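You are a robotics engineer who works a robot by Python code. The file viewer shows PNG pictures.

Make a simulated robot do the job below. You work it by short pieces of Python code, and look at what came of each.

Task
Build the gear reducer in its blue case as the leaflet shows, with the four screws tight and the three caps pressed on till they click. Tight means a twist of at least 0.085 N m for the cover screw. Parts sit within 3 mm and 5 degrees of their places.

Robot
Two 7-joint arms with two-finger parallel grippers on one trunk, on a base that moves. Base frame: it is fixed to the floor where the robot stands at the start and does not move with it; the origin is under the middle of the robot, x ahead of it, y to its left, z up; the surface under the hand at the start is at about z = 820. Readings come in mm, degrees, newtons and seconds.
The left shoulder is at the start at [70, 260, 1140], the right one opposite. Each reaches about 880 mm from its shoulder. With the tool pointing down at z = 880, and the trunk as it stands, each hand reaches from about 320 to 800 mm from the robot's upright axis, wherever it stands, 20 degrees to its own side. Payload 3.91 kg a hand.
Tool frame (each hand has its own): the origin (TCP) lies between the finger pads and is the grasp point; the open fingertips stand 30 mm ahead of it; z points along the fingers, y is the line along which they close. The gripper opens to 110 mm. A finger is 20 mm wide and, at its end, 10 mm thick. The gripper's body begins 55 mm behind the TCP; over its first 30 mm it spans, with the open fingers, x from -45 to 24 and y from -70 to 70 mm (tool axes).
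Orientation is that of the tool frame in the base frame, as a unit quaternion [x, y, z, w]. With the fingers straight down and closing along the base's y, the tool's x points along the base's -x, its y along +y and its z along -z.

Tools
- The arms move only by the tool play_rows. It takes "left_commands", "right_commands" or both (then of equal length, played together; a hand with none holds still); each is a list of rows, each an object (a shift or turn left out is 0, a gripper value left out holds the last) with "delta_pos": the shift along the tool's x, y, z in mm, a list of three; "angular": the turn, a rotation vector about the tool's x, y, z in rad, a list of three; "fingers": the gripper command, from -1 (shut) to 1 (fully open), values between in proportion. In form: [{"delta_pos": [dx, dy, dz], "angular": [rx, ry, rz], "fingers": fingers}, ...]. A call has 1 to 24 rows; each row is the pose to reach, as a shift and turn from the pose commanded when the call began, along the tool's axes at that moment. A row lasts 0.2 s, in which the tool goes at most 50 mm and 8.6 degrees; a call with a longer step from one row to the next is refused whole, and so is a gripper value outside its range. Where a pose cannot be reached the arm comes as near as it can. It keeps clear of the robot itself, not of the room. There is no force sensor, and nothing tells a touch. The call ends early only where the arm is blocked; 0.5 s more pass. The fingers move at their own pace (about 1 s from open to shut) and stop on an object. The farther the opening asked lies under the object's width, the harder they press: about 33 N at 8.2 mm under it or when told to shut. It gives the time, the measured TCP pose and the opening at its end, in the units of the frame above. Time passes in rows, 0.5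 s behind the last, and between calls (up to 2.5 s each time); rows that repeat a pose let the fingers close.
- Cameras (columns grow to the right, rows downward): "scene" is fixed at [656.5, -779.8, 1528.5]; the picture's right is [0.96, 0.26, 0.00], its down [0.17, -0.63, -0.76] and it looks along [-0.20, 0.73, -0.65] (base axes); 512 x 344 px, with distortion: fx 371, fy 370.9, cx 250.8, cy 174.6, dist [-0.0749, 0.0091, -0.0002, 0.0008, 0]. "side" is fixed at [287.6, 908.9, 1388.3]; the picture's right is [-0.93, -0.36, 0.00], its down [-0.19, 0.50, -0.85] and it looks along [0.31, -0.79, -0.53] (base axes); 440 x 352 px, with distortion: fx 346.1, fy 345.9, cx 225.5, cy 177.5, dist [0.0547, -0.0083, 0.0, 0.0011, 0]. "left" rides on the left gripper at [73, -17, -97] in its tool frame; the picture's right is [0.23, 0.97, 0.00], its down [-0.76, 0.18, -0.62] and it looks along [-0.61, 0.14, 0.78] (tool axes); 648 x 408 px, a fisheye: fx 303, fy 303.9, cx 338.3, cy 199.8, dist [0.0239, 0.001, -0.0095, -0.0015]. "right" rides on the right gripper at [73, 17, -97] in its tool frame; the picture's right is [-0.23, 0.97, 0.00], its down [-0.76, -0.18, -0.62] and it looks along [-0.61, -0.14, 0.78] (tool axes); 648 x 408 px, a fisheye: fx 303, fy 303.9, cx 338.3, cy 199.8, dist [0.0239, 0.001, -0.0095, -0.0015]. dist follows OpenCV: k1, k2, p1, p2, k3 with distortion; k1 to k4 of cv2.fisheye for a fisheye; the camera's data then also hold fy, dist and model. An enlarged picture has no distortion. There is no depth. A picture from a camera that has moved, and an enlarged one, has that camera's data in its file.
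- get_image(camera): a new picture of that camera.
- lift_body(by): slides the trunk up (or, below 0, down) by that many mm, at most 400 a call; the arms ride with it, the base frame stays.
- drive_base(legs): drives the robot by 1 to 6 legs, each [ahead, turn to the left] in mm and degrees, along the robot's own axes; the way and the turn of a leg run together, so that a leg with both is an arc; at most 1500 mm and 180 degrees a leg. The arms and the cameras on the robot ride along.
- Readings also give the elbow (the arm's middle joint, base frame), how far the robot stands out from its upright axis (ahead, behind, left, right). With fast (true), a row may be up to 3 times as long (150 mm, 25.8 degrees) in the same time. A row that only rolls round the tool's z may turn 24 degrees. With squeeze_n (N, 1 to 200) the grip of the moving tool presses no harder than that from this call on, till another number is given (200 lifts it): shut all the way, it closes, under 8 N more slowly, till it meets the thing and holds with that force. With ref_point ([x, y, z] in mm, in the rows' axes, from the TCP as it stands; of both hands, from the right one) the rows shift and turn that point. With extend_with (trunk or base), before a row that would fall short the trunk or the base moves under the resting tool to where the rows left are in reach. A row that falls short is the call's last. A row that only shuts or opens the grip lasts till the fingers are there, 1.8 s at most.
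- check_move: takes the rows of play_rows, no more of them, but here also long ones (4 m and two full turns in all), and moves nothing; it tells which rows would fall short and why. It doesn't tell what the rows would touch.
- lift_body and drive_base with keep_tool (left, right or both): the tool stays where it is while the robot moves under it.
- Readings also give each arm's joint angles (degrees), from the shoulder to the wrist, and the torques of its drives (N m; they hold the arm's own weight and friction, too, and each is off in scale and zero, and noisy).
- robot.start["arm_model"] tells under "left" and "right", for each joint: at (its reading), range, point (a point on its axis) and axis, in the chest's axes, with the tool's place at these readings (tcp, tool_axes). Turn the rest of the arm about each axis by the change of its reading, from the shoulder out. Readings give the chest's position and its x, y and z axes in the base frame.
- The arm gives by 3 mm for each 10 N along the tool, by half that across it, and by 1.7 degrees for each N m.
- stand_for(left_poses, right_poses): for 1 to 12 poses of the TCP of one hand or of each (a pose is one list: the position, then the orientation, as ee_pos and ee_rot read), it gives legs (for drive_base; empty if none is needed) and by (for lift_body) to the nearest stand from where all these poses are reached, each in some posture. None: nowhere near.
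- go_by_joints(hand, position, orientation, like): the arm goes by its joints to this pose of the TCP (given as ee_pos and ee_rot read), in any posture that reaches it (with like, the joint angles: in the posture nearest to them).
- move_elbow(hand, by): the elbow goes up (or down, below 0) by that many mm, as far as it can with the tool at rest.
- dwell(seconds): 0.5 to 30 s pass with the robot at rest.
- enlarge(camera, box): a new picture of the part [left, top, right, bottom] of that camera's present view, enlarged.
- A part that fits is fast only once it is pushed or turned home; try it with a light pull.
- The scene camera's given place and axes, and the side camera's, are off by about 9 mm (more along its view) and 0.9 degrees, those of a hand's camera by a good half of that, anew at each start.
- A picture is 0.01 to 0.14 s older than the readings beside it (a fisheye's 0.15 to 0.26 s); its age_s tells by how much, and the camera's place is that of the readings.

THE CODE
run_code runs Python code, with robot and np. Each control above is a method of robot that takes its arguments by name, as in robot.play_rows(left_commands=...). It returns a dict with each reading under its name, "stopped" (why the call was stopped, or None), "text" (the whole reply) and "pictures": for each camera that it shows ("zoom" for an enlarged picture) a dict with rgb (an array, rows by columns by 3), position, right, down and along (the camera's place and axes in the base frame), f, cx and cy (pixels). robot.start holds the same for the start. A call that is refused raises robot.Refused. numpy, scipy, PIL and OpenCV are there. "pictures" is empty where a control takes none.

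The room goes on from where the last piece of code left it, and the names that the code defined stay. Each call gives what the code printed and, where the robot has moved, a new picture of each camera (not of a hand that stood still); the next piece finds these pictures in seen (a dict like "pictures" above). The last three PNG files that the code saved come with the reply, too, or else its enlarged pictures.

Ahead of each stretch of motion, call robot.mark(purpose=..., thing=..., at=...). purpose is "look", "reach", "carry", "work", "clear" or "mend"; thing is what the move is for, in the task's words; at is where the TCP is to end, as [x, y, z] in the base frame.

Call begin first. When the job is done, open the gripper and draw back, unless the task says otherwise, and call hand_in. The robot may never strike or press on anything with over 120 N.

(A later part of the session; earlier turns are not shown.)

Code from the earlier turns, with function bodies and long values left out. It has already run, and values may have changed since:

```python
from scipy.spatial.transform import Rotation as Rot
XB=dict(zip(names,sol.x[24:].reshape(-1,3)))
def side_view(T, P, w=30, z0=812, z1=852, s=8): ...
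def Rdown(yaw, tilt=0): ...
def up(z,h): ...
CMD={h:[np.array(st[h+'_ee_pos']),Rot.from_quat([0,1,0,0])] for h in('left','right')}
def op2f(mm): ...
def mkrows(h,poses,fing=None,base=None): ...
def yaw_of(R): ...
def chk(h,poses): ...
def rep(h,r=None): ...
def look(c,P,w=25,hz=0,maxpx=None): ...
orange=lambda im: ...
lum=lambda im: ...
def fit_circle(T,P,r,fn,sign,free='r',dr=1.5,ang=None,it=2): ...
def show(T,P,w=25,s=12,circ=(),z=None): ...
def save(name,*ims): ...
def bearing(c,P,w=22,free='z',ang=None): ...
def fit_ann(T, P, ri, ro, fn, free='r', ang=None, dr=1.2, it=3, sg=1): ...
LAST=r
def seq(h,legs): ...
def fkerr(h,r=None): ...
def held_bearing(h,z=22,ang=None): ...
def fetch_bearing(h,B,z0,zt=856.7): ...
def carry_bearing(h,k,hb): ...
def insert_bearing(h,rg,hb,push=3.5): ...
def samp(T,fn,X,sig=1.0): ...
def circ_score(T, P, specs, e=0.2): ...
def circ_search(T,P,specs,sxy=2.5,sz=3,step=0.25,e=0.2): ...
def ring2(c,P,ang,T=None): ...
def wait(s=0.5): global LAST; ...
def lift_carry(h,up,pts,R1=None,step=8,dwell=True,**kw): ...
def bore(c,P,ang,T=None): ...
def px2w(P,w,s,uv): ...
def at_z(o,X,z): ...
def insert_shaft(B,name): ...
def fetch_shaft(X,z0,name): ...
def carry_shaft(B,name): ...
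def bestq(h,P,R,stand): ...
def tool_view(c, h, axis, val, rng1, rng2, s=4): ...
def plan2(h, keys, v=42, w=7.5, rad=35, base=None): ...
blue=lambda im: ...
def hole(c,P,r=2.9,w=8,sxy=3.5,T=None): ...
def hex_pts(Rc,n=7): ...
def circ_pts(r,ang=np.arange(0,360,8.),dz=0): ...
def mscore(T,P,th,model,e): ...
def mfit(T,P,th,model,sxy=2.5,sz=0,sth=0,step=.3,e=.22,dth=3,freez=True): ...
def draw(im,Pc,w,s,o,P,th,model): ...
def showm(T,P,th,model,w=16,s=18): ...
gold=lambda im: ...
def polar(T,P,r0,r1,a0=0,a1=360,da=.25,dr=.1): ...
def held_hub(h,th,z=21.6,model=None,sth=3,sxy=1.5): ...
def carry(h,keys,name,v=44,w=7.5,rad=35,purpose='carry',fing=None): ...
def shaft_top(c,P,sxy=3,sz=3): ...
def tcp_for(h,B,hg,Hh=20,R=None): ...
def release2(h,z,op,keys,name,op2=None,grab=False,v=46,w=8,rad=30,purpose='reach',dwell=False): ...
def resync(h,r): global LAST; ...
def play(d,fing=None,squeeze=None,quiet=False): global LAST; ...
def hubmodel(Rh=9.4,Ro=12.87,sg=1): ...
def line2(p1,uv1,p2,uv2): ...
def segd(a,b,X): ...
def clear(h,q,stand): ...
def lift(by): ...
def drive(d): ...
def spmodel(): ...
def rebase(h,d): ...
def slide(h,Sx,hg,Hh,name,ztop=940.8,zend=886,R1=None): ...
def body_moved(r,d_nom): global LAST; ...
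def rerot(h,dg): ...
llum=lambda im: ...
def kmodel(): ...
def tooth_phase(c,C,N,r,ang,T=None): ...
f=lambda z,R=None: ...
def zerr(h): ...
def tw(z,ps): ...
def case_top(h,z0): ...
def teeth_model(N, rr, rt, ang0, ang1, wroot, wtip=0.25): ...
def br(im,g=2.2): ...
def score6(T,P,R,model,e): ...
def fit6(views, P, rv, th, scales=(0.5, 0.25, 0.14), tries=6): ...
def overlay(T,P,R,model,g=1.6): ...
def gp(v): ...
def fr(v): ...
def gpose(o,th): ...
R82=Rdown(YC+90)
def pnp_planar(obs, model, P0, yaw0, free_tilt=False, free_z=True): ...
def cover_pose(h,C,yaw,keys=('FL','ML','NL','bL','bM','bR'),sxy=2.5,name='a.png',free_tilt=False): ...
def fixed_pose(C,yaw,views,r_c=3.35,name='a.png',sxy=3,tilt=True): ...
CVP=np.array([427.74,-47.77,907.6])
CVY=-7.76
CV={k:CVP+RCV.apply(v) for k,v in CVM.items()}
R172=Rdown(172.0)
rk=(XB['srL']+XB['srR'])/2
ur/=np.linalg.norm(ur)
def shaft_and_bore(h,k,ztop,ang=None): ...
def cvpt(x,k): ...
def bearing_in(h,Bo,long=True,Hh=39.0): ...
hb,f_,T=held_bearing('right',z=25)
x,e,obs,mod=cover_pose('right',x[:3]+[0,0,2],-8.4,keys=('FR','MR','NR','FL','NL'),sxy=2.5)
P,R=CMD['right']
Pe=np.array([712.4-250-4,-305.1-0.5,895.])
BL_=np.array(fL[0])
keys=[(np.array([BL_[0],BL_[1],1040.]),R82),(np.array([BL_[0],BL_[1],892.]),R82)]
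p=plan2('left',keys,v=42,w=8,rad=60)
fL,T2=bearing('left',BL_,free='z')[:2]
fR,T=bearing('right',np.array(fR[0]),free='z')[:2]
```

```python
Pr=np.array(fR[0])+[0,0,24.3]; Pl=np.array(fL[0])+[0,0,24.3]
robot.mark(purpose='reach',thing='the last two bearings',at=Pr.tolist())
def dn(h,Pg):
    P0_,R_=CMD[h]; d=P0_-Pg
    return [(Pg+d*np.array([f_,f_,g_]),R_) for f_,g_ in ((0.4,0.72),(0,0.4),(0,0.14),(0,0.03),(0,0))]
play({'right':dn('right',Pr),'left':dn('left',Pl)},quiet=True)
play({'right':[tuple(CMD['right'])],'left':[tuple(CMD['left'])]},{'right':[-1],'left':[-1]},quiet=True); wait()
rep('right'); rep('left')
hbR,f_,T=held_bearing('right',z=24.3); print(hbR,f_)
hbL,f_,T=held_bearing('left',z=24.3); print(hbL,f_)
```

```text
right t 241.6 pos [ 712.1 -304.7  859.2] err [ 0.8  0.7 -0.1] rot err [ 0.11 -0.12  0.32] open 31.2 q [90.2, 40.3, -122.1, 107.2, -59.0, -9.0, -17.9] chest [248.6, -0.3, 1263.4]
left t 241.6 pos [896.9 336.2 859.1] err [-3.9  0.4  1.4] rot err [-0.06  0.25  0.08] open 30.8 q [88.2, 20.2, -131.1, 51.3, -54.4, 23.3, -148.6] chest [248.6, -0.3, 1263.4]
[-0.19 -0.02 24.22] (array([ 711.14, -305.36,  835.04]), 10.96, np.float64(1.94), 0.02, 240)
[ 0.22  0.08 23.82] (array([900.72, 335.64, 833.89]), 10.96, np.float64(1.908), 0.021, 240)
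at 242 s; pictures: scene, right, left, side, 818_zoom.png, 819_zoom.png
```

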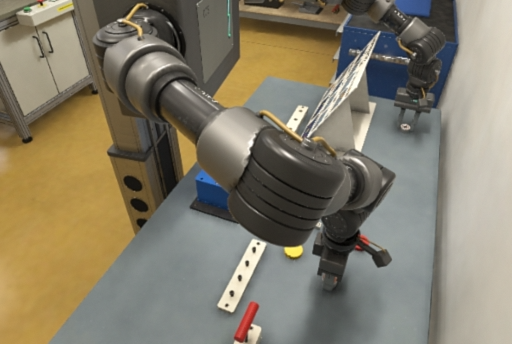

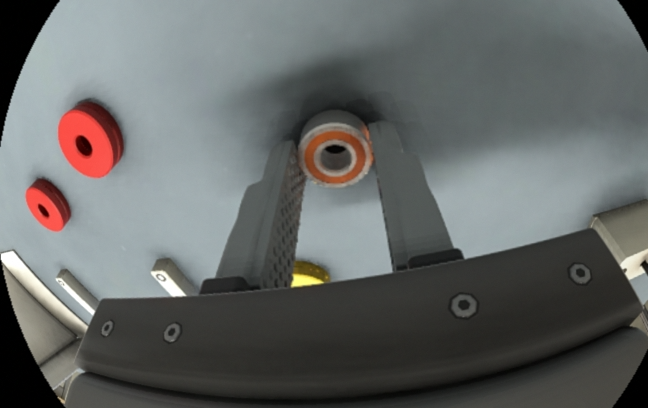

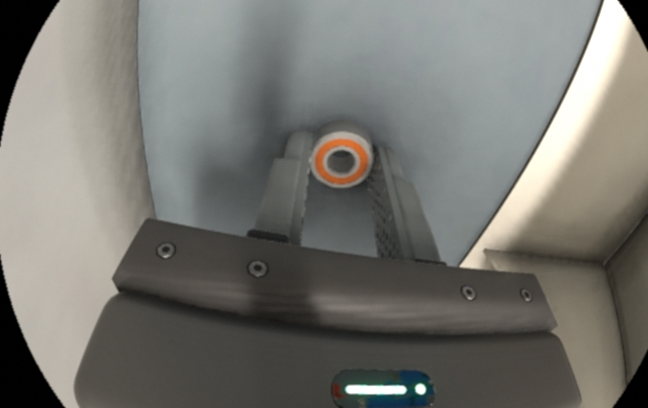

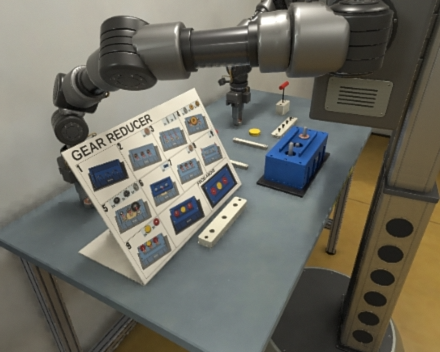

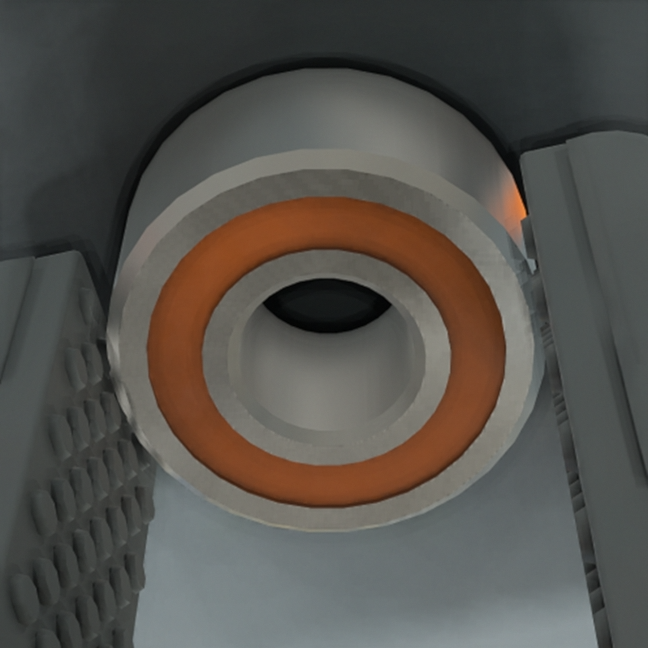

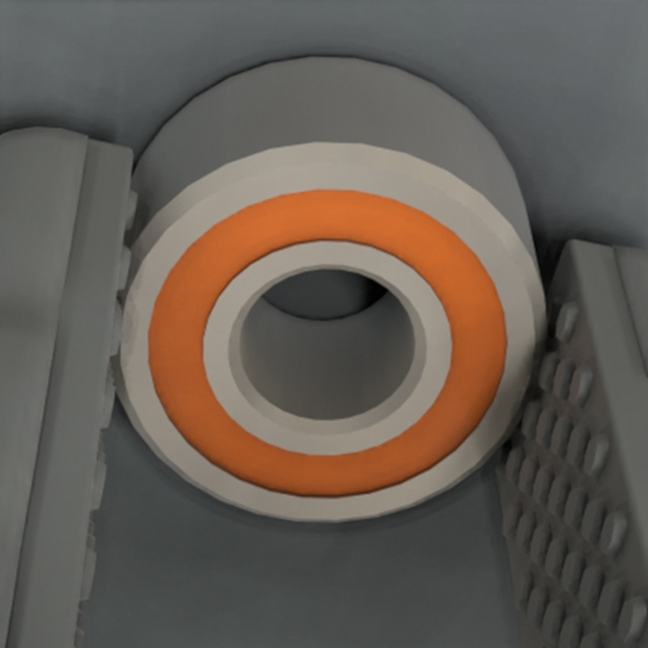

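```python
Pl=CMD['left'][0]; Pr=CMD['right'][0]
pl=plan2('left',[(Pl+[0,0,150],R82),(np.array([872,320,1168.]),Rdown(112))],v=34,w=7,rad=60)
pr=plan2('right',[(Pr+[0,0,70],R172),(np.array([690,-170,990.]),R172),(np.array([677.,-38.,990.]),R172)],v=34,w=7,rad=50)
n=max(len(pl),len(pr)); pl+= [pl[-1]]*(n-len(pl)); pr+=[pr[-1]]*(n-len(pr))
print(n,chk('left',pl),chk('right',pr))
robot.mark(purpose='carry',thing='the last two bearings',at=[427.,-38.,990.])
play({'left':pl,'right':pr},quiet=True); rep('left'); rep('right')
assert LAST['left_ee_pos'][2]>1160
drive(-250); wait(); rep('right'); rep('left')
hbR,f_,T=held_bearing('right',z=24.3); print(hbR)
hbL,f_,T=held_bearing('left',z=24.3); print(hbL)
```

```text
15 every row is in reach every row is in reach
left t 245.1 pos [ 870.3  320.5 1168.1] err [-1.7  0.5  0.1] rot err [-0.22  0.29  0.02] open 30.8 q [124.3, 21.9, -133.4, 69.3, -74.9, 39.8, -117.7] chest [248.3, -1.0, 1260.1]
right t 245.1 pos [676.1 -38.8 990.8] err [-0.9 -0.8  0.8] rot err [-0.02 -0.23  0.32] open 31.2 q [102.5, 4.5, -108.0, 111.6, -69.7, 5.3, 23.8] chest [248.3, -1.0, 1260.1]
left by chest [ 624.9  321.9 1170.2] read [ 621.6  320.3 1166.7] -> [ 622.76  320.86 1168.  ] turn 0.0
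right by chest [429.9 -36.1 992.2] read [427.8 -37.9 987.9] -> [428.53 -37.27 990.  ] turn 0.0
[-2.4, 3.0, -0.1] None
right t 247.6 pos [426.  -38.  988.4] err [-2.5 -0.7 -1.6] rot err [-0.01 -0.11  0.32] open 31.2 q [102.5, 4.5, -108.0, 111.7, -69.7, 5.2, 23.9] chest [-0.5, 0.9, 1263.0]
left t 247.6 pos [ 620.   319.  1168.6] err [-2.8 -1.9  0.6] rot err [-0.16  0.38 -0.14] open 30.8 q [124.3, 22.1, -133.2, 69.7, -74.8, 39.4, -117.4] chest [-0.5, 0.9, 1263.0]
[-0.19 -0.03 24.29]
[ 0.25  0.08 23.82]
at 248 s; pictures: scene, right, left, side, 826_zoom.png, 827_zoom.png
```

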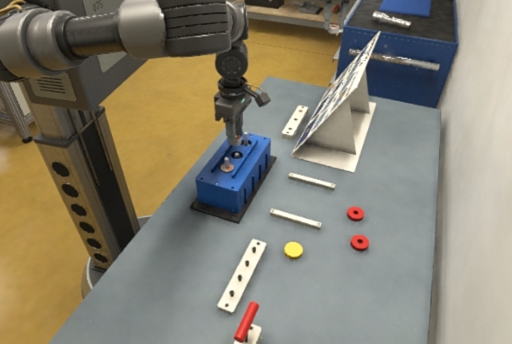

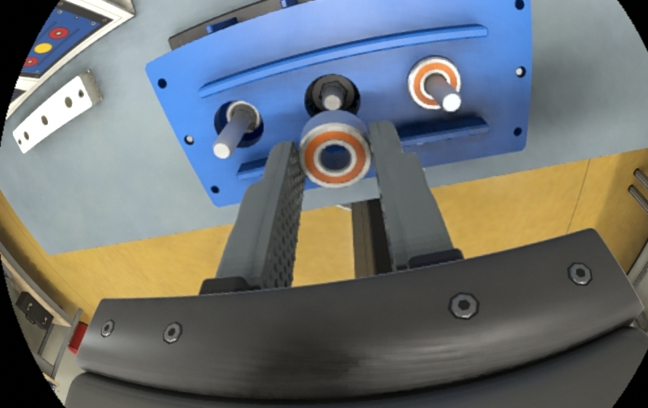

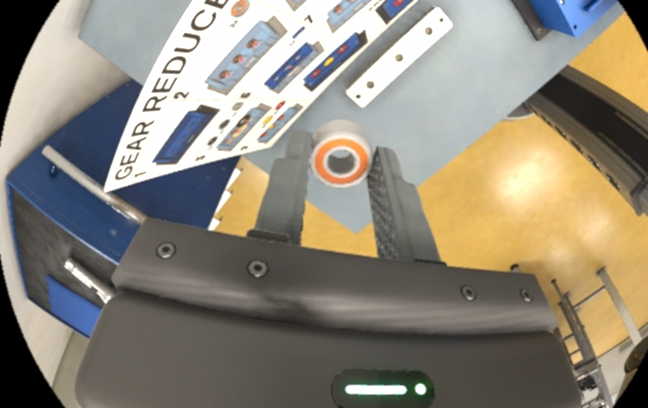

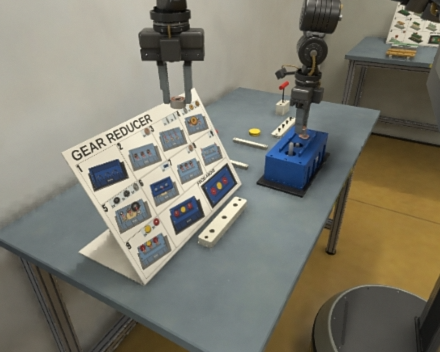

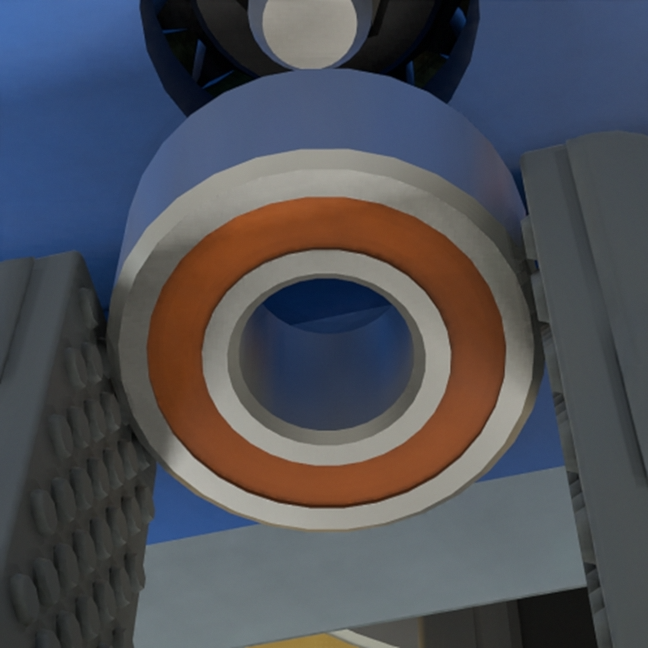

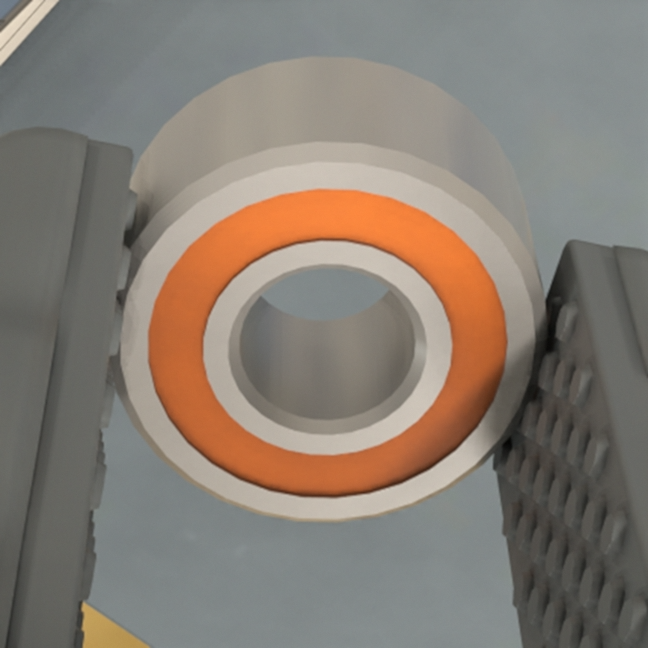

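```python
x,e,obs,mod=cover_pose('right',CVP+[1.5,1,1],-8.4,keys=('MR','NR','FL','ML','NL'),sxy=3.5)
print(np.round(x,2),np.round(e,2),cvpt(x,'bM'))
G=cvpt(x,'bM'); T=look('right',G,w=22,hz=6)
f_=fit_circle(T,G,16.35,blue,1,dr=1.0,ang=np.arange(-120,100,2.)); print(f_)
G2=G+[0,0,4.1]
save('b.png',br(show(T,G,w=21,s=14,circ=[(G,16.35)]),1.5),br(show(T,G2,w=21,s=14,circ=[(G2,4.47)]),1.5))
```

```text
MR [ 415.99 -152.79  908.6 ] [  3.84   0.   119.  ]
NR [ 374.64 -146.83  908.6 ] [  3.44   0.   120.  ]
FL [488.48  52.89 908.6 ] [  3.44   0.   120.  ]
ML [447.25  59.16 908.6 ] [  3.84   0.   120.  ]
NL [405.89  65.45 908.6 ] [  3.45   0.   120.  ]
[431.3  -46.77 907.75  -8.39] [ 0.03  0.06  0.02 -0.08 -0.08 -0.17  0.02 -0.    0.    0.2 ] [432.72 -37.12 907.75]
(array([432.79, -36.95, 907.75]), np.float64(16.33290450890647), 0.037695880128032044, 110)
at 248 s; pictures: a.png, b.png
```

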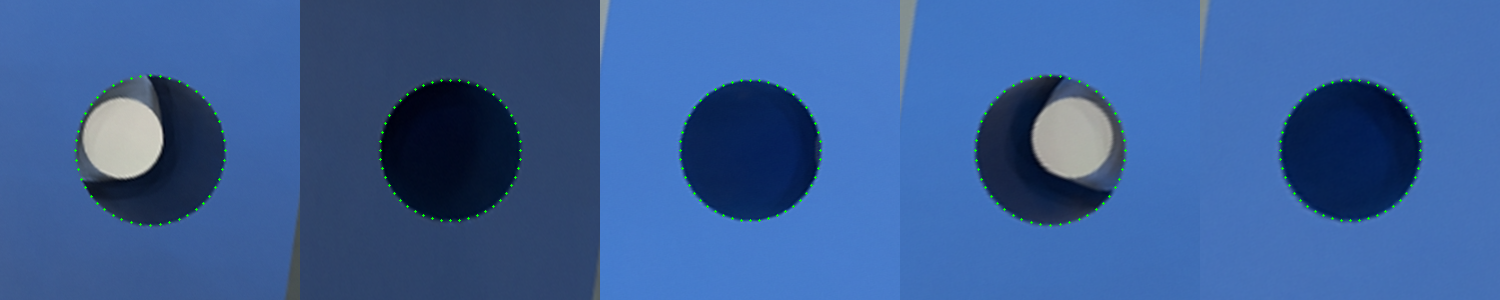

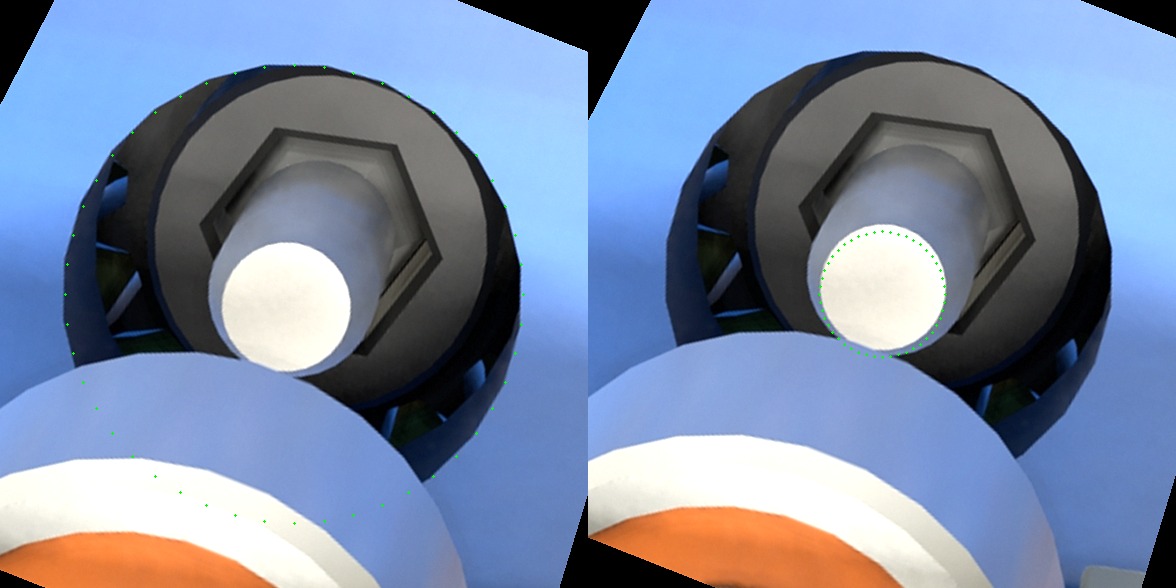

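```python
Bo=np.array([432.98,-36.97,907.75])
xy=lambda z: np.array([Bo[0],Bo[1],z])
robot.mark(purpose='work',thing='push the bearing into the cover',at=xy(938.6).tolist())
play({'right':seq('right',[(xy(975),9),(xy(958),9),(xy(953),5),(xy(944),2.6),(xy(938.6),2.8)])},quiet=True); wait(); rep('right')
hb,f_,T=held_bearing('right',z=24.3); print(hb,f_)
x,e,obs,mod=cover_pose('right',x[:3]-[0.4,0.5,1],-8.4,keys=('MR','NR','FL','ML','NL'),sxy=2.5)
print(np.round(x,2),np.round(e,2),cvpt(x,'bM'))
save('b.png',br(show(T,np.array(f_[0]),w=24,s=14),1.3))
```

```text
right t 250.6 pos [429.4 -38.1 938.7] err [-3.6 -1.1  0.1] rot err [-0.   -0.    0.32] open 31.2 q [96.6, 3.5, -111.6, 107.5, -67.9, 0.1, 20.5] chest [-1.7, 0.3, 1261.8]
[-0.22 -0.02 24.32] (array([432.77, -36.92, 914.28]), 10.96, np.float64(1.916), 0.023, 240)
MR [ 414.48 -154.02  906.75] [ 3.88  0.   99.  ]
NR [ 372.74 -147.9   906.75] [  3.48   0.   120.  ]
FL [487.97  54.28 906.75] [  3.5   0.  120. ]
ML [446.16  60.6  906.75] [  3.9   0.  112. ]
NL [404.27  66.94 906.75] [  3.5   0.  120. ]
[430.78 -46.83 907.59  -8.39] [-0.03  0.01  0.09 -0.03 -0.03 -0.15  0.01 -0.   -0.03  0.17] [432.2  -37.18 907.59]
at 251 s; pictures: scene, right, side, a.png, b.png
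```

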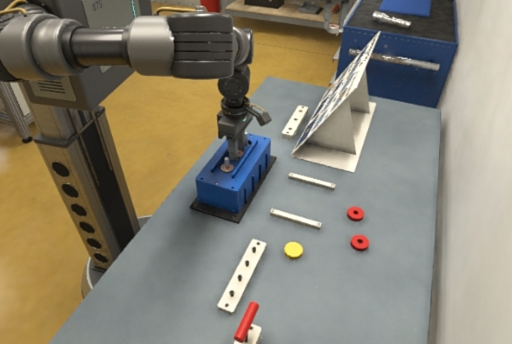

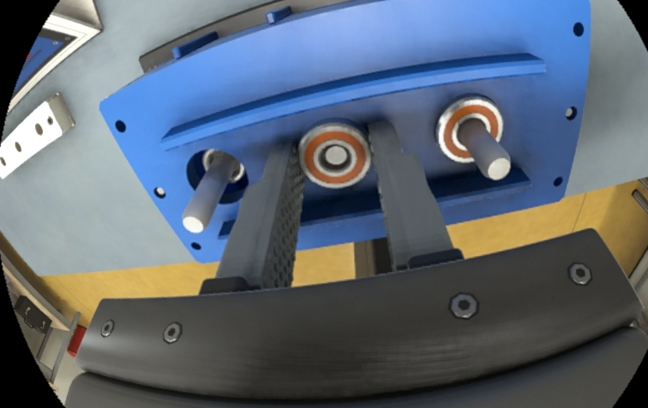

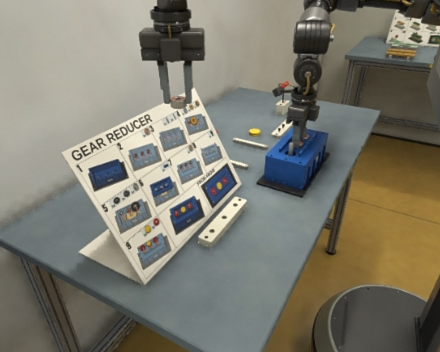

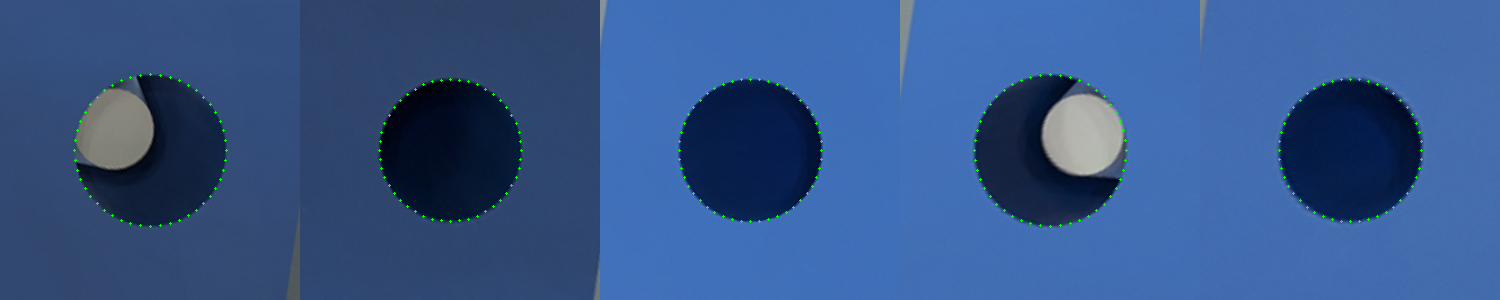

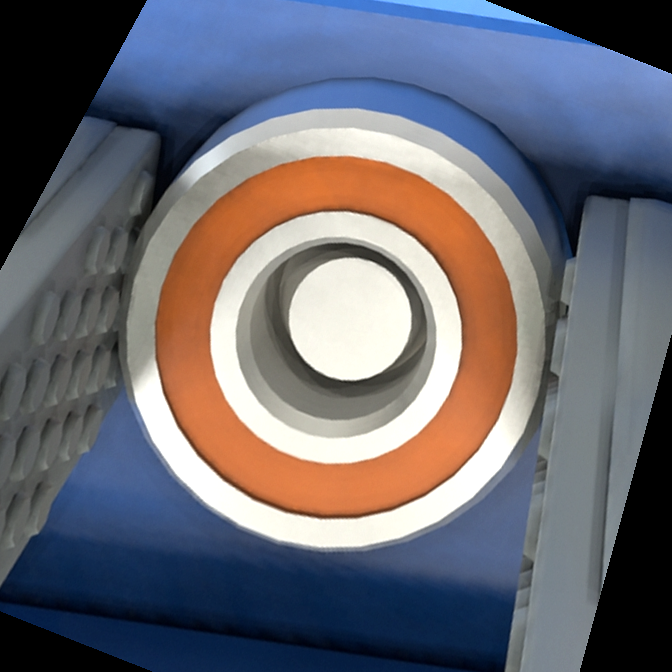

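```python
P,R=CMD['right']
OFFR=np.array([2.0,1.0,0])
SCR=[rk+ur*s_ for s_ in (62.3,20.8,-20.8,-62.3)]
for s_ in SCR: s_[2]=843.5
print(np.round(SCR,1))
Ps=SCR[0]+OFFR; Ps[2]=895
R262=Rdown(262)
pr=plan2('right',[(P+[0,0,58],R172),(np.array([480,-160,1000.]),Rdown(212)),(Ps+[0,0,55],Rdown(254)),(Ps,R262)],v=44,w=8.2,rad=28,base=(P+[0,0,0.5],R))
Pl=np.array([437.1+3.5,21.1+0.5,988.])
pl=plan2('left',[(np.array([520,170,1090.]),Rdown(148)),(Pl+[0,0,25],Rdown(170)),(Pl,R172)],v=34,w=7,rad=40)
pr=[(P+[0,0,0.5],R)]+pr
print(len(pr),len(pl))
n=max(len(pr),len(pl)+3); pl=[tuple(CMD['left'])]*(n-len(pl))+pl; pr+=[pr[-1]]*(n-len(pr))
print(chk('right',pr),chk('left',pl))
for a_,b_ in zip(pr,pl): print(np.round(a_[0]),round(yaw_of(a_[1])),np.round(b_[0]),round(yaw_of(b_[1])),round(np.linalg.norm((a_[0]-b_[0])[:2])))
```

```text
[[ 538.1 -272.3  843.5]
 [ 532.3 -313.4  843.5]
 [ 526.6 -354.6  843.5]
 [ 520.8 -395.7  843.5]]
18 17
every row is in reach left hand would fall short: row 16, 17, 18, 19, 20 (row 16: the arm would meet the other arm; short by 22.0 mm and 3.0 degrees; the last pose is in reach with the trunk moved by -300.0 mm; with extend_with the robot looks for a place from which the rows are in reach)
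[433. -37. 939.] 172 [ 623.  321. 1168.] 112 405
[433. -37. 949.] 172 [ 623.  321. 1168.] 112 405
[433. -37. 970.] 172 [ 623.  321. 1168.] 112 405
[438. -50. 994.] 175 [ 619.  315. 1165.] 113 407
[447. -72. 998.] -178 [ 611.  303. 1159.] 116 410
[455. -96. 998.] -170 [ 598.  285. 1150.] 121 407
[ 464. -119.  999.] -162 [ 583.  262. 1137.] 126 399
[ 473. -142.  999.] -154 [ 566.  238. 1125.] 132 391
[ 483. -165.  996.] -146 [ 550.  214. 1113.] 138 384
[ 494. -186.  988.] -138 [ 533.  189. 1100.] 143 377
[ 505. -206.  979.] -130 [ 518.  165. 1087.] 149 371
[ 516. -226.  970.] -122 [ 504.  140. 1074.] 153 366
[ 527. -246.  961.] -115 [ 490.  114. 1061.] 156 362
[ 536. -264.  948.] -107 [ 477.   89. 1048.] 160 358
[ 540. -271.  923.] -102 [ 463.   63. 1035.] 164 343
[ 540. -271.  906.] -100 [ 450.   40. 1021.] 168 324
[ 540. -271.  897.] -98 [ 442.   25. 1008.] 170 312
[ 540. -271.  895.] -98 [441.  22. 996.] 171 309
[ 540. -271.  895.] -98 [441.  22. 990.] 172 309
[ 540. -271.  895.] -98 [441.  22. 988.] 172 309
at 251 s; pictures: scene, side
```

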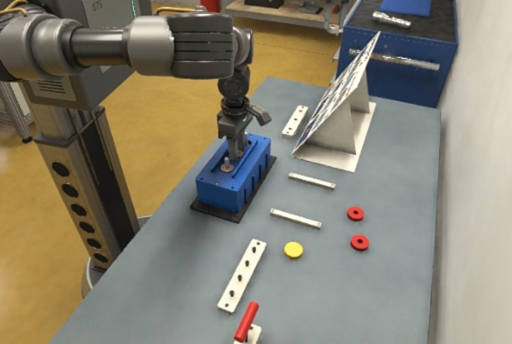

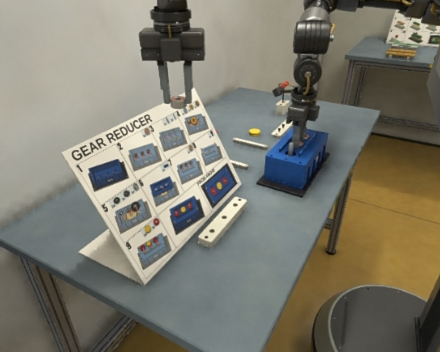

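```python
pr[0]=tuple(CMD['right'])
fr_=[op2f(42)]*5+[op2f(24)]*(len(pr)-5)
t_=robot.check_move(left_commands=mkrows('left',pl),right_commands=mkrows('right',pr))['text']; print(t_[:300])
assert t_.startswith('every')
robot.mark(purpose='carry',thing='bearing to the left shaft',at=Pl.tolist())
play({'right':pr,'left':pl},{'right':fr_,'left':[-1]*len(pl)},quiet=True); wait(); rep('right'); rep('left')
hbL,f_,T=held_bearing('left',z=23.8); print(hbL)
xl,e,obs,mod=cover_pose('left',CVP+[3.5,0.5,0],-7.9,keys=('FL','ML','NL','FR','MR','NR'),sxy=4.5)
print(np.round(xl,2),np.round(e,2),cvpt(xl,'bL'))
```

```text
every row is in reach
right t 255.9 pos [ 538.2 -271.7  895.3] err [-1.9 -0.4  0.3] rot err [-0.16  0.01  0.21] open 23.8 q [96.8, 29.5, -126.2, 93.6, -57.0, 3.8, -108.8] chest [-0.1, -0.6, 1264.4]
left t 255.9 pos [434.3  20.5 987.8] err [-6.3 -1.1 -0.2] rot err [-0.08  0.47 -0.15] open 30.8 q [102.6, 1.7, -109.3, 106.7, -68.1, 7.1, 6.0] chest [-0.1, -0.6, 1264.4]
[ 0.36  0.06 23.71]
FL [489.1   54.88 907.6 ] [  3.47   0.   120.  ]
ML [447.64  60.41 907.6 ] [  3.84   0.   120.  ]
NL [406.23  65.94 907.6 ] [ 3.43  0.   97.  ]
FR [ 460.47 -158.93  907.6 ] [  3.45   0.   120.  ]
MR [ 418.98 -153.18  907.6 ] [  3.84   0.   111.  ]
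NR [ 377.56 -147.47  907.6 ] [  3.44   0.   120.  ]
[433.34 -46.38 907.62  -7.65] [-0.2   0.11 -0.03  0.05  0.2  -0.02 -0.16 -0.19 -0.01 -0.04  0.2   0.08] [442.59  22.5  907.62]
at 256 s; pictures: scene, right, left, side, a.png
```

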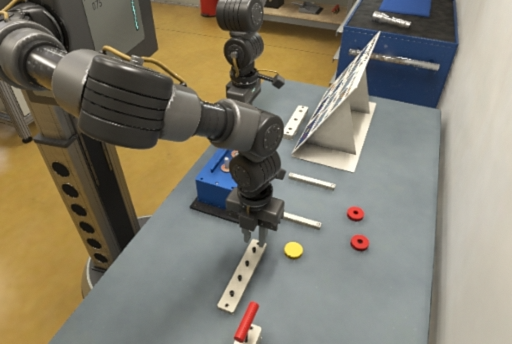

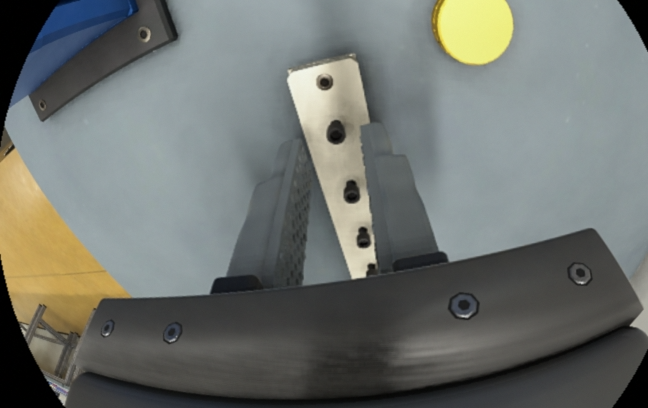

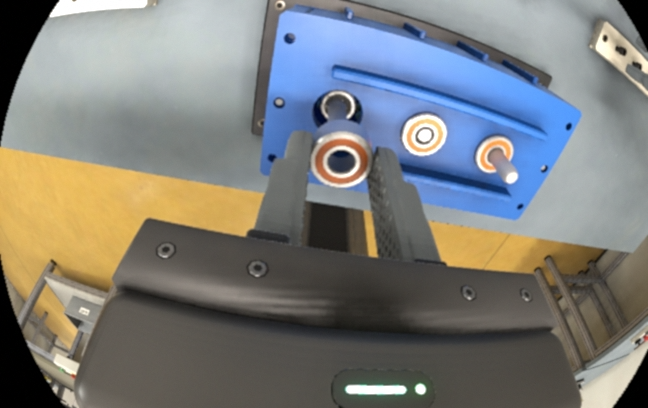

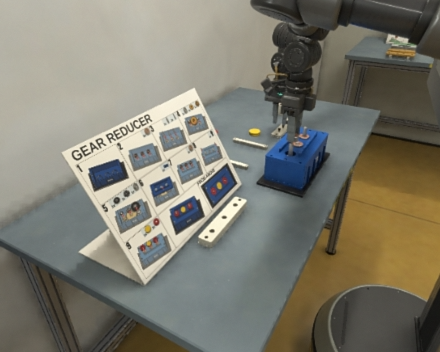

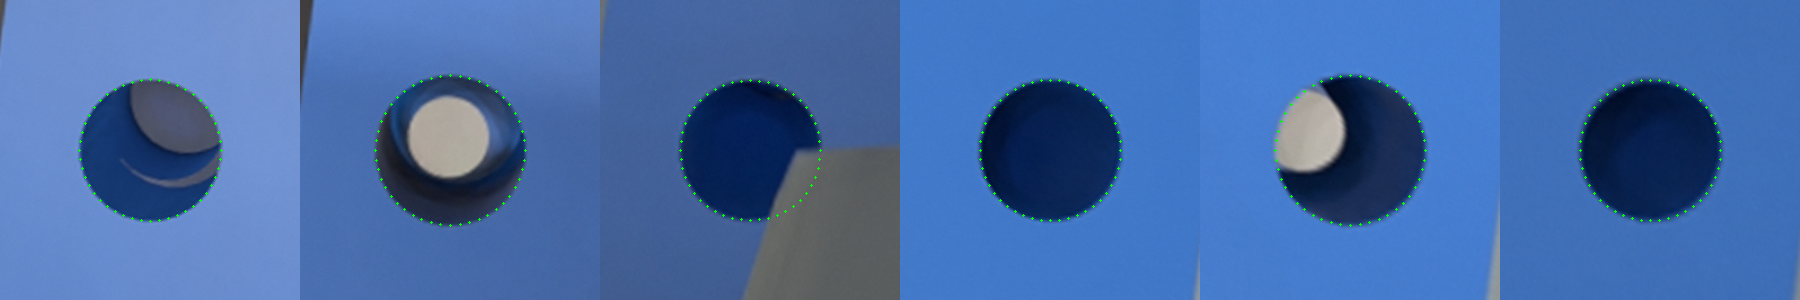

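```python
x6,e6=pnp_planar(obs,np.array(mod,float),CVP,CVY,True); print(np.round(x6,2),np.round(e6,2),cvpt(x6,'bL'))
G=cvpt(x6,'bL'); T=look('left',G,w=22,hz=6)
f_=fit_circle(T,G,16.35,blue,1,dr=1.0,ang=np.arange(-80,100,2.)); print(f_)
for k in ('bM','bR'):
    G=cvpt(x6,k)+[0,0,4.7]; T2=look('left',G,w=20)
    print(k,fit_ann(T2,G,9.04,12.88,orange,free='z'),G)
n_=Rot.from_rotvec(np.radians([x6[4],x6[5],0])).apply([0,0,1]); print(n_)
```

```text
[433.25 -46.29 907.45  -7.58  -0.19  -0.28] [-0.02 -0.02  0.02  0.01  0.01  0.05 -0.09  0.03  0.01 -0.01  0.08 -0.06] [442.42  22.6  907.27]
(array([442.48,  22.85, 907.27]), np.float64(16.33509059826892), 0.038760467389732156, 90)
bM (array([434.77, -36.45, 911.86]), 10.96, np.float64(1.896), 0.021, 240) [434.53 -36.63 912.12]
bR (array([426.78, -95.62, 911.98]), 10.96, np.float64(1.894), 0.06, 193) [426.65 -95.85 912.28]
[-0.  0.  1.]
at 256 s; pictures: 858_zoom.png, 859_zoom.png, 860_zoom.png
```

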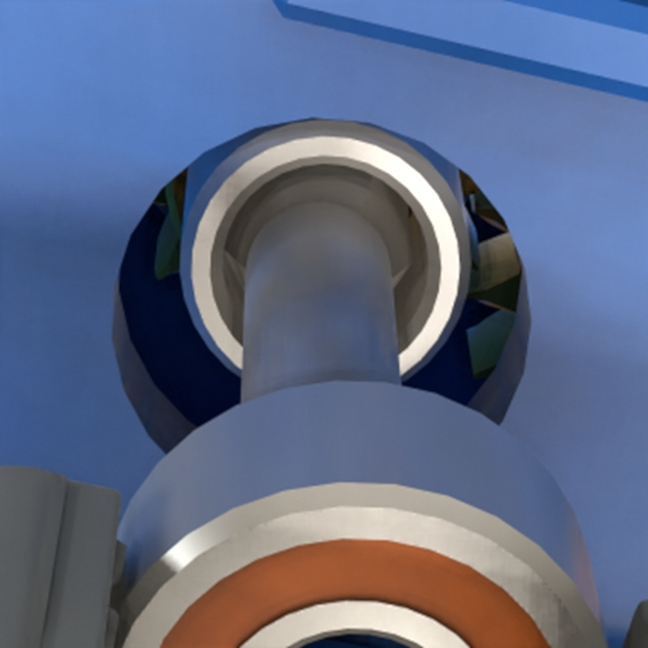

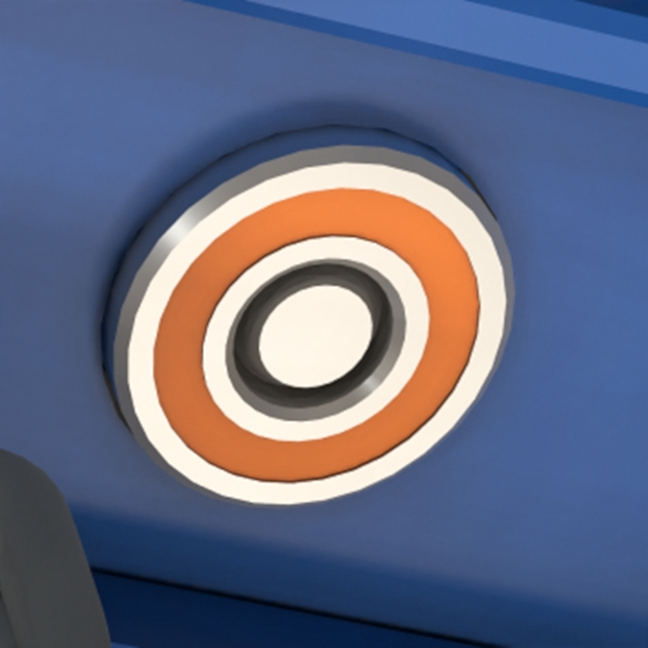

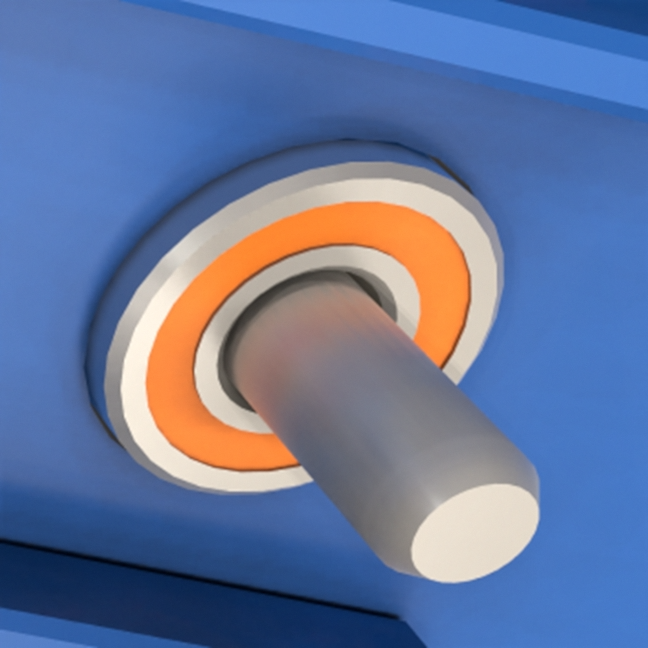

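```python
Bo=np.array([441.95,23.05,907.3])
xy=lambda z: np.array([Bo[0],Bo[1],z])
robot.mark(purpose='work',thing='push the bearing into the cover',at=xy(938.8).tolist())
play({'left':seq('left',[(xy(985),3),(xy(981),4),(xy(973),4),(xy(949),8),(xy(943.5),2.8),(xy(938.8),2.4)])},quiet=True); wait(); rep('left')
hb,f_,T=held_bearing('left',z=23.8); print(hb,f_)
xl,e,obs,mod=cover_pose('left',xl[:3]-[0.4,0,0.3],-7.6,keys=('FL','ML','FR','MR'),sxy=2.5)
print(np.round(xl,2),np.round(e,2),cvpt(xl,'bL'))
save('b.png',br(show(T,np.array(f_[0]),w=24,s=14),1.3))
G=SCR[0]+[2,0.5,0]; T=look('right',G,w=10,hz=8)
save('c.png',br(up(T[0],648),2.0),br(show(T,G,w=10,s=32),2.0))
```

```text
left t 259.3 pos [437.1  22.2 939.9] err [-4.8 -0.9  1.1] rot err [-0.07  0.58 -0.26] open 30.8 q [97.1, 1.0, -112.7, 103.5, -66.2, 2.2, 3.2] chest [-0.5, -0.9, 1264.4]
[ 0.37  0.06 23.65] (array([442.3 ,  22.94, 915.15]), 10.96, np.float64(1.91), 0.021, 190)
FL [488.27  54.68 907.32] [  3.46   0.   120.  ]
ML [446.92  60.15 907.32] [  3.84   0.01 114.  ]
FR [ 459.97 -158.52  907.32] [  3.44   0.   120.  ]
MR [ 418.71 -152.65  907.32] [  3.83   0.   104.  ]
[432.48 -46.54 906.97  -7.57] [-0.1   0.04  0.07  0.   -0.12 -0.2   0.15  0.15] [441.63  22.36 906.97]
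at 259 s; pictures: scene, left, side, a.png, b.png, c.png
```

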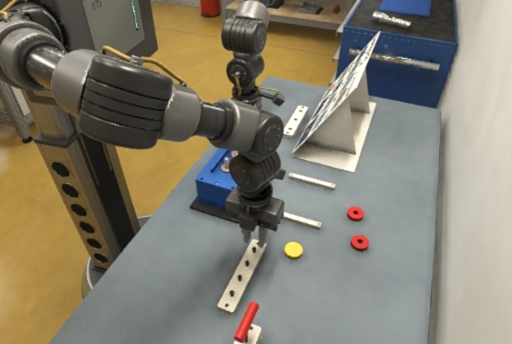

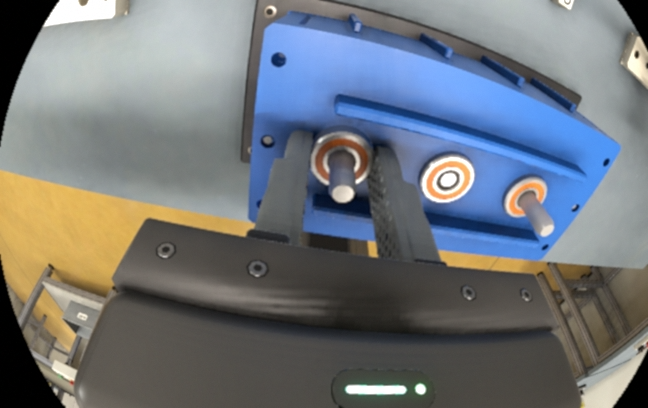

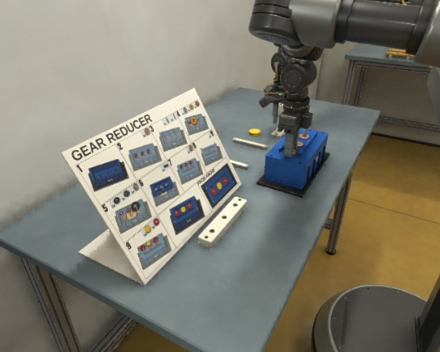

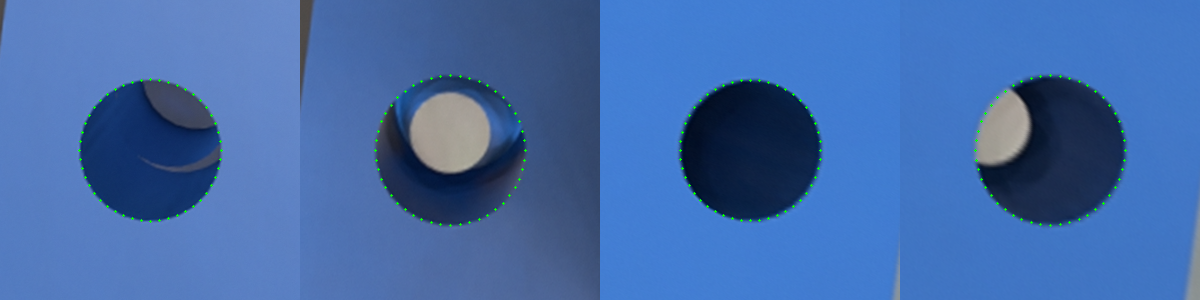

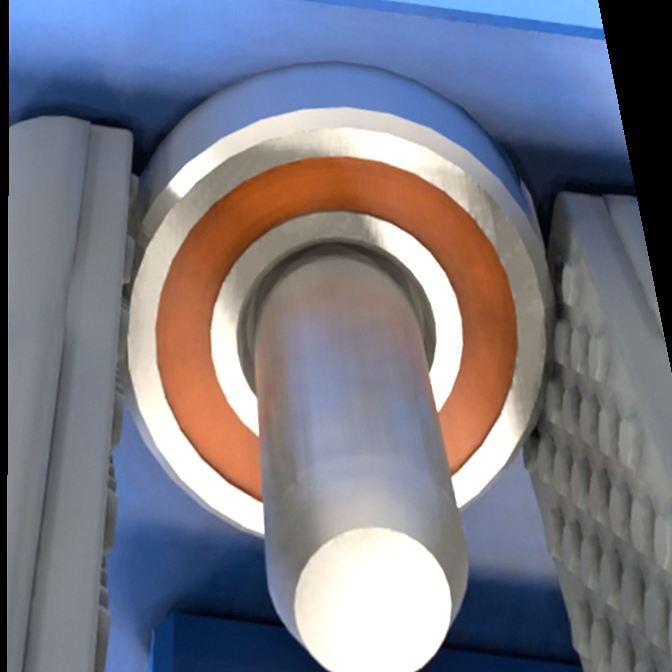

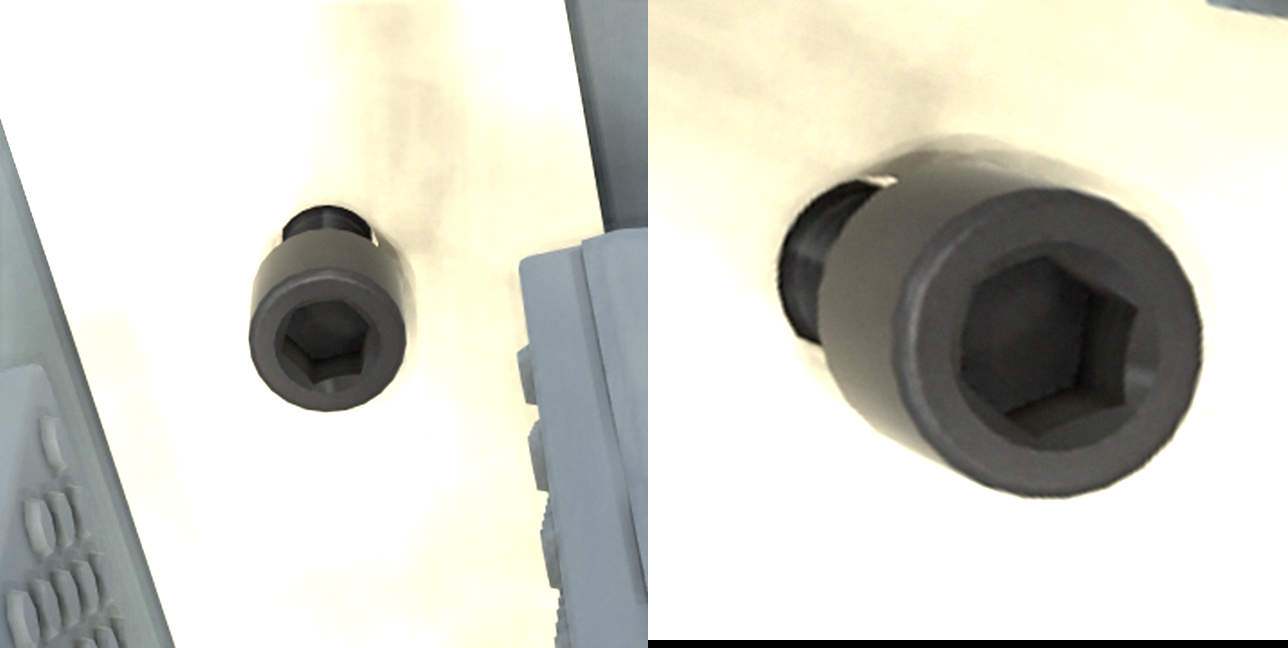

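```python
ims=[]
for c in ('scene','side'):
    for i in (1,2,3):
        T=look(c,SCR[i],w=12,hz=8)
        ims.append(br(side_view(T,SCR[i],w=10,z0=822,z1=852,s=14),1.5))
save('a.png',*ims)
print([im.shape for im in ims])
```

```text
[(420, 280, 3), (420, 280, 3), (420, 280, 3), (420, 280, 3), (420, 280, 3), (420, 280, 3)]
at 259 s; pictures: a.png
```

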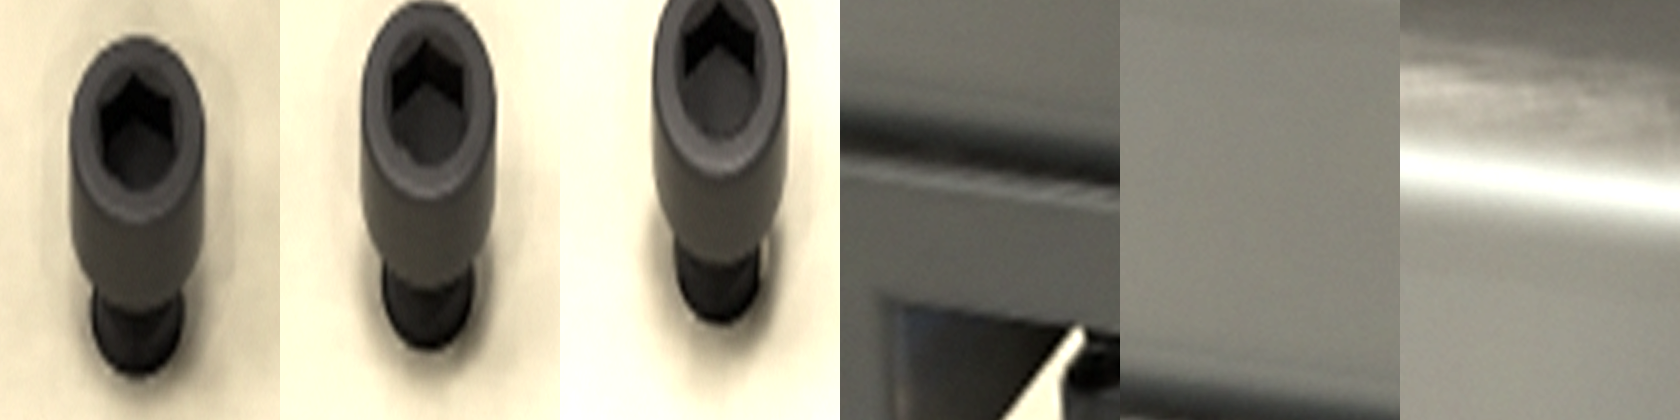

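```python
def away_ang(T,P,half=80,st=3.):
    d=np.array(P)[:2]-T[0]['position'][:2]; a=np.degrees(np.arctan2(d[1],d[0]))
    return np.arange(a-half,a+half+.1,st)
def screw_top(h,G,free='r',r=4.8,sxy=3,half=95,T=None):
    if T is None: T=look(h,G,w=10,hz=4)
    ang=away_ang(T,G,half)
    best=None
    for dx in np.arange(-sxy,sxy+.01,0.25):
        for dy in np.arange(-sxy,sxy+.01,0.25):
            Pp=np.array(G)+[dx,dy,0]
            a=np.radians(ang); d=np.c_[np.cos(a),np.sin(a),0*a]
            best=best or (-1e9,Pp)
            X=np.vstack([Pp+d*(r+0.35),Pp+d*(r-0.35)])
            v=samp(T,llum,X); sc=np.mean(np.sign(v[:len(a)]-v[len(a):])*np.sqrt(np.abs(v[:len(a)]-v[len(a):])))
            if sc>best[0]: best=(sc,Pp)
    f_=fit_circle(T,best[1],r,lum,1,free=free,dr=0.5,ang=ang)
    return f_,T
G=SCR[0]+[1.3,-2,0]; G[2]=844.0
import time; t0=time.time()
f_,T=screw_top('right',G,sxy=1.5); print(f_,time.time()-t0)
Ph=np.array(f_[0]); Ph[2]=830.6
fh=fit_circle(T,Ph,3.25,lum,1,dr=1.0,ang=away_ang(T,Ph,55)+180); print(fh)
fh2=fit_circle(T,Ph,3.25,lum,1,free='xy',dr=1.0,ang=away_ang(T,Ph,55)+180); print(fh2)
save('a.png',br(show(T,np.array(f_[0]),w=10,s=32,circ=[(np.array(f_[0]),f_[1]),(np.array(f_[0]),3.15)]),2.0),br(show(T,Ph,w=10,s=32,circ=[(Ph,3.25),(Ph,2.9)]),2.0))
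```

```text
(array([ 539.41, -274.06,  844.  ]), np.float64(4.827750082655436), 0.01890770197821867, 64) 2.6163647174835205
(array([ 539.22, -274.43,  830.6 ]), np.float64(3.388647301515923), 0.00281748226788725, 37)
(array([ 539.28, -274.29,  830.6 ]), 3.25, 0.007825399026071711, 37)
at 259 s; pictures: a.png
```

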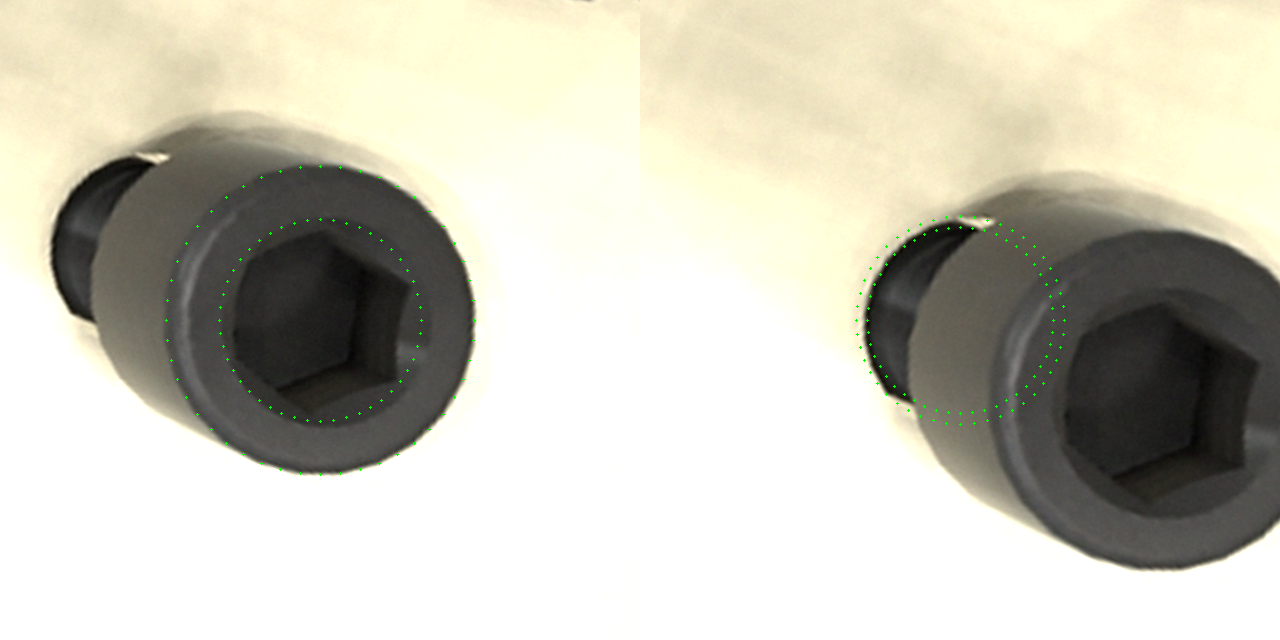

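```python
Pl,Rl=CMD['left']
pl=[(Pl,Rl)]+plan2('left',[(Pl+[0,0,62],Rl),(np.array([480,170,1060.]),Rl),(np.array([540,330,1100.]),Rl)],v=44,w=7,rad=25)
print(len(pl),chk('left',pl))
Pg=np.array([539.35,-274.2,870.0])
robot.mark(purpose='clear',thing='bearing',at=[540.,330.,1100.])
play({'left':pl},{'left':[op2f(42)]*len(pl)},quiet=True); wait()
G=CV['bL']+[0,0,4.4]
for c in ('scene','side'):
    T=look(c,G,w=20,hz=5); 
    try: print(c,fit_ann(T,G,9.04,12.88,orange,free='r'))
    except Exception as ex: print(c,ex)
    globals()['im'+c]=show(T,G,w=22,s=12,circ=[(G,12.88)])
save('a.png',imscene,imside)
G=np.array([539.41,-274.06,844.0]); f_,T=screw_top('right',G,sxy=1.0); print(f_)
```

```text
15 every row is in reach
scene (array([437.71,  21.17, 912.  ]), np.float64(10.733), np.float64(1.994), 0.171, 155)
side (array([437.44,  20.49, 912.  ]), np.float64(10.967), np.float64(1.839), 0.097, 196)
(array([ 539.2 , -274.33,  844.  ]), np.float64(4.832456402805736), 0.01863528363911282, 64)
at 263 s; pictures: scene, left, side, a.png
```

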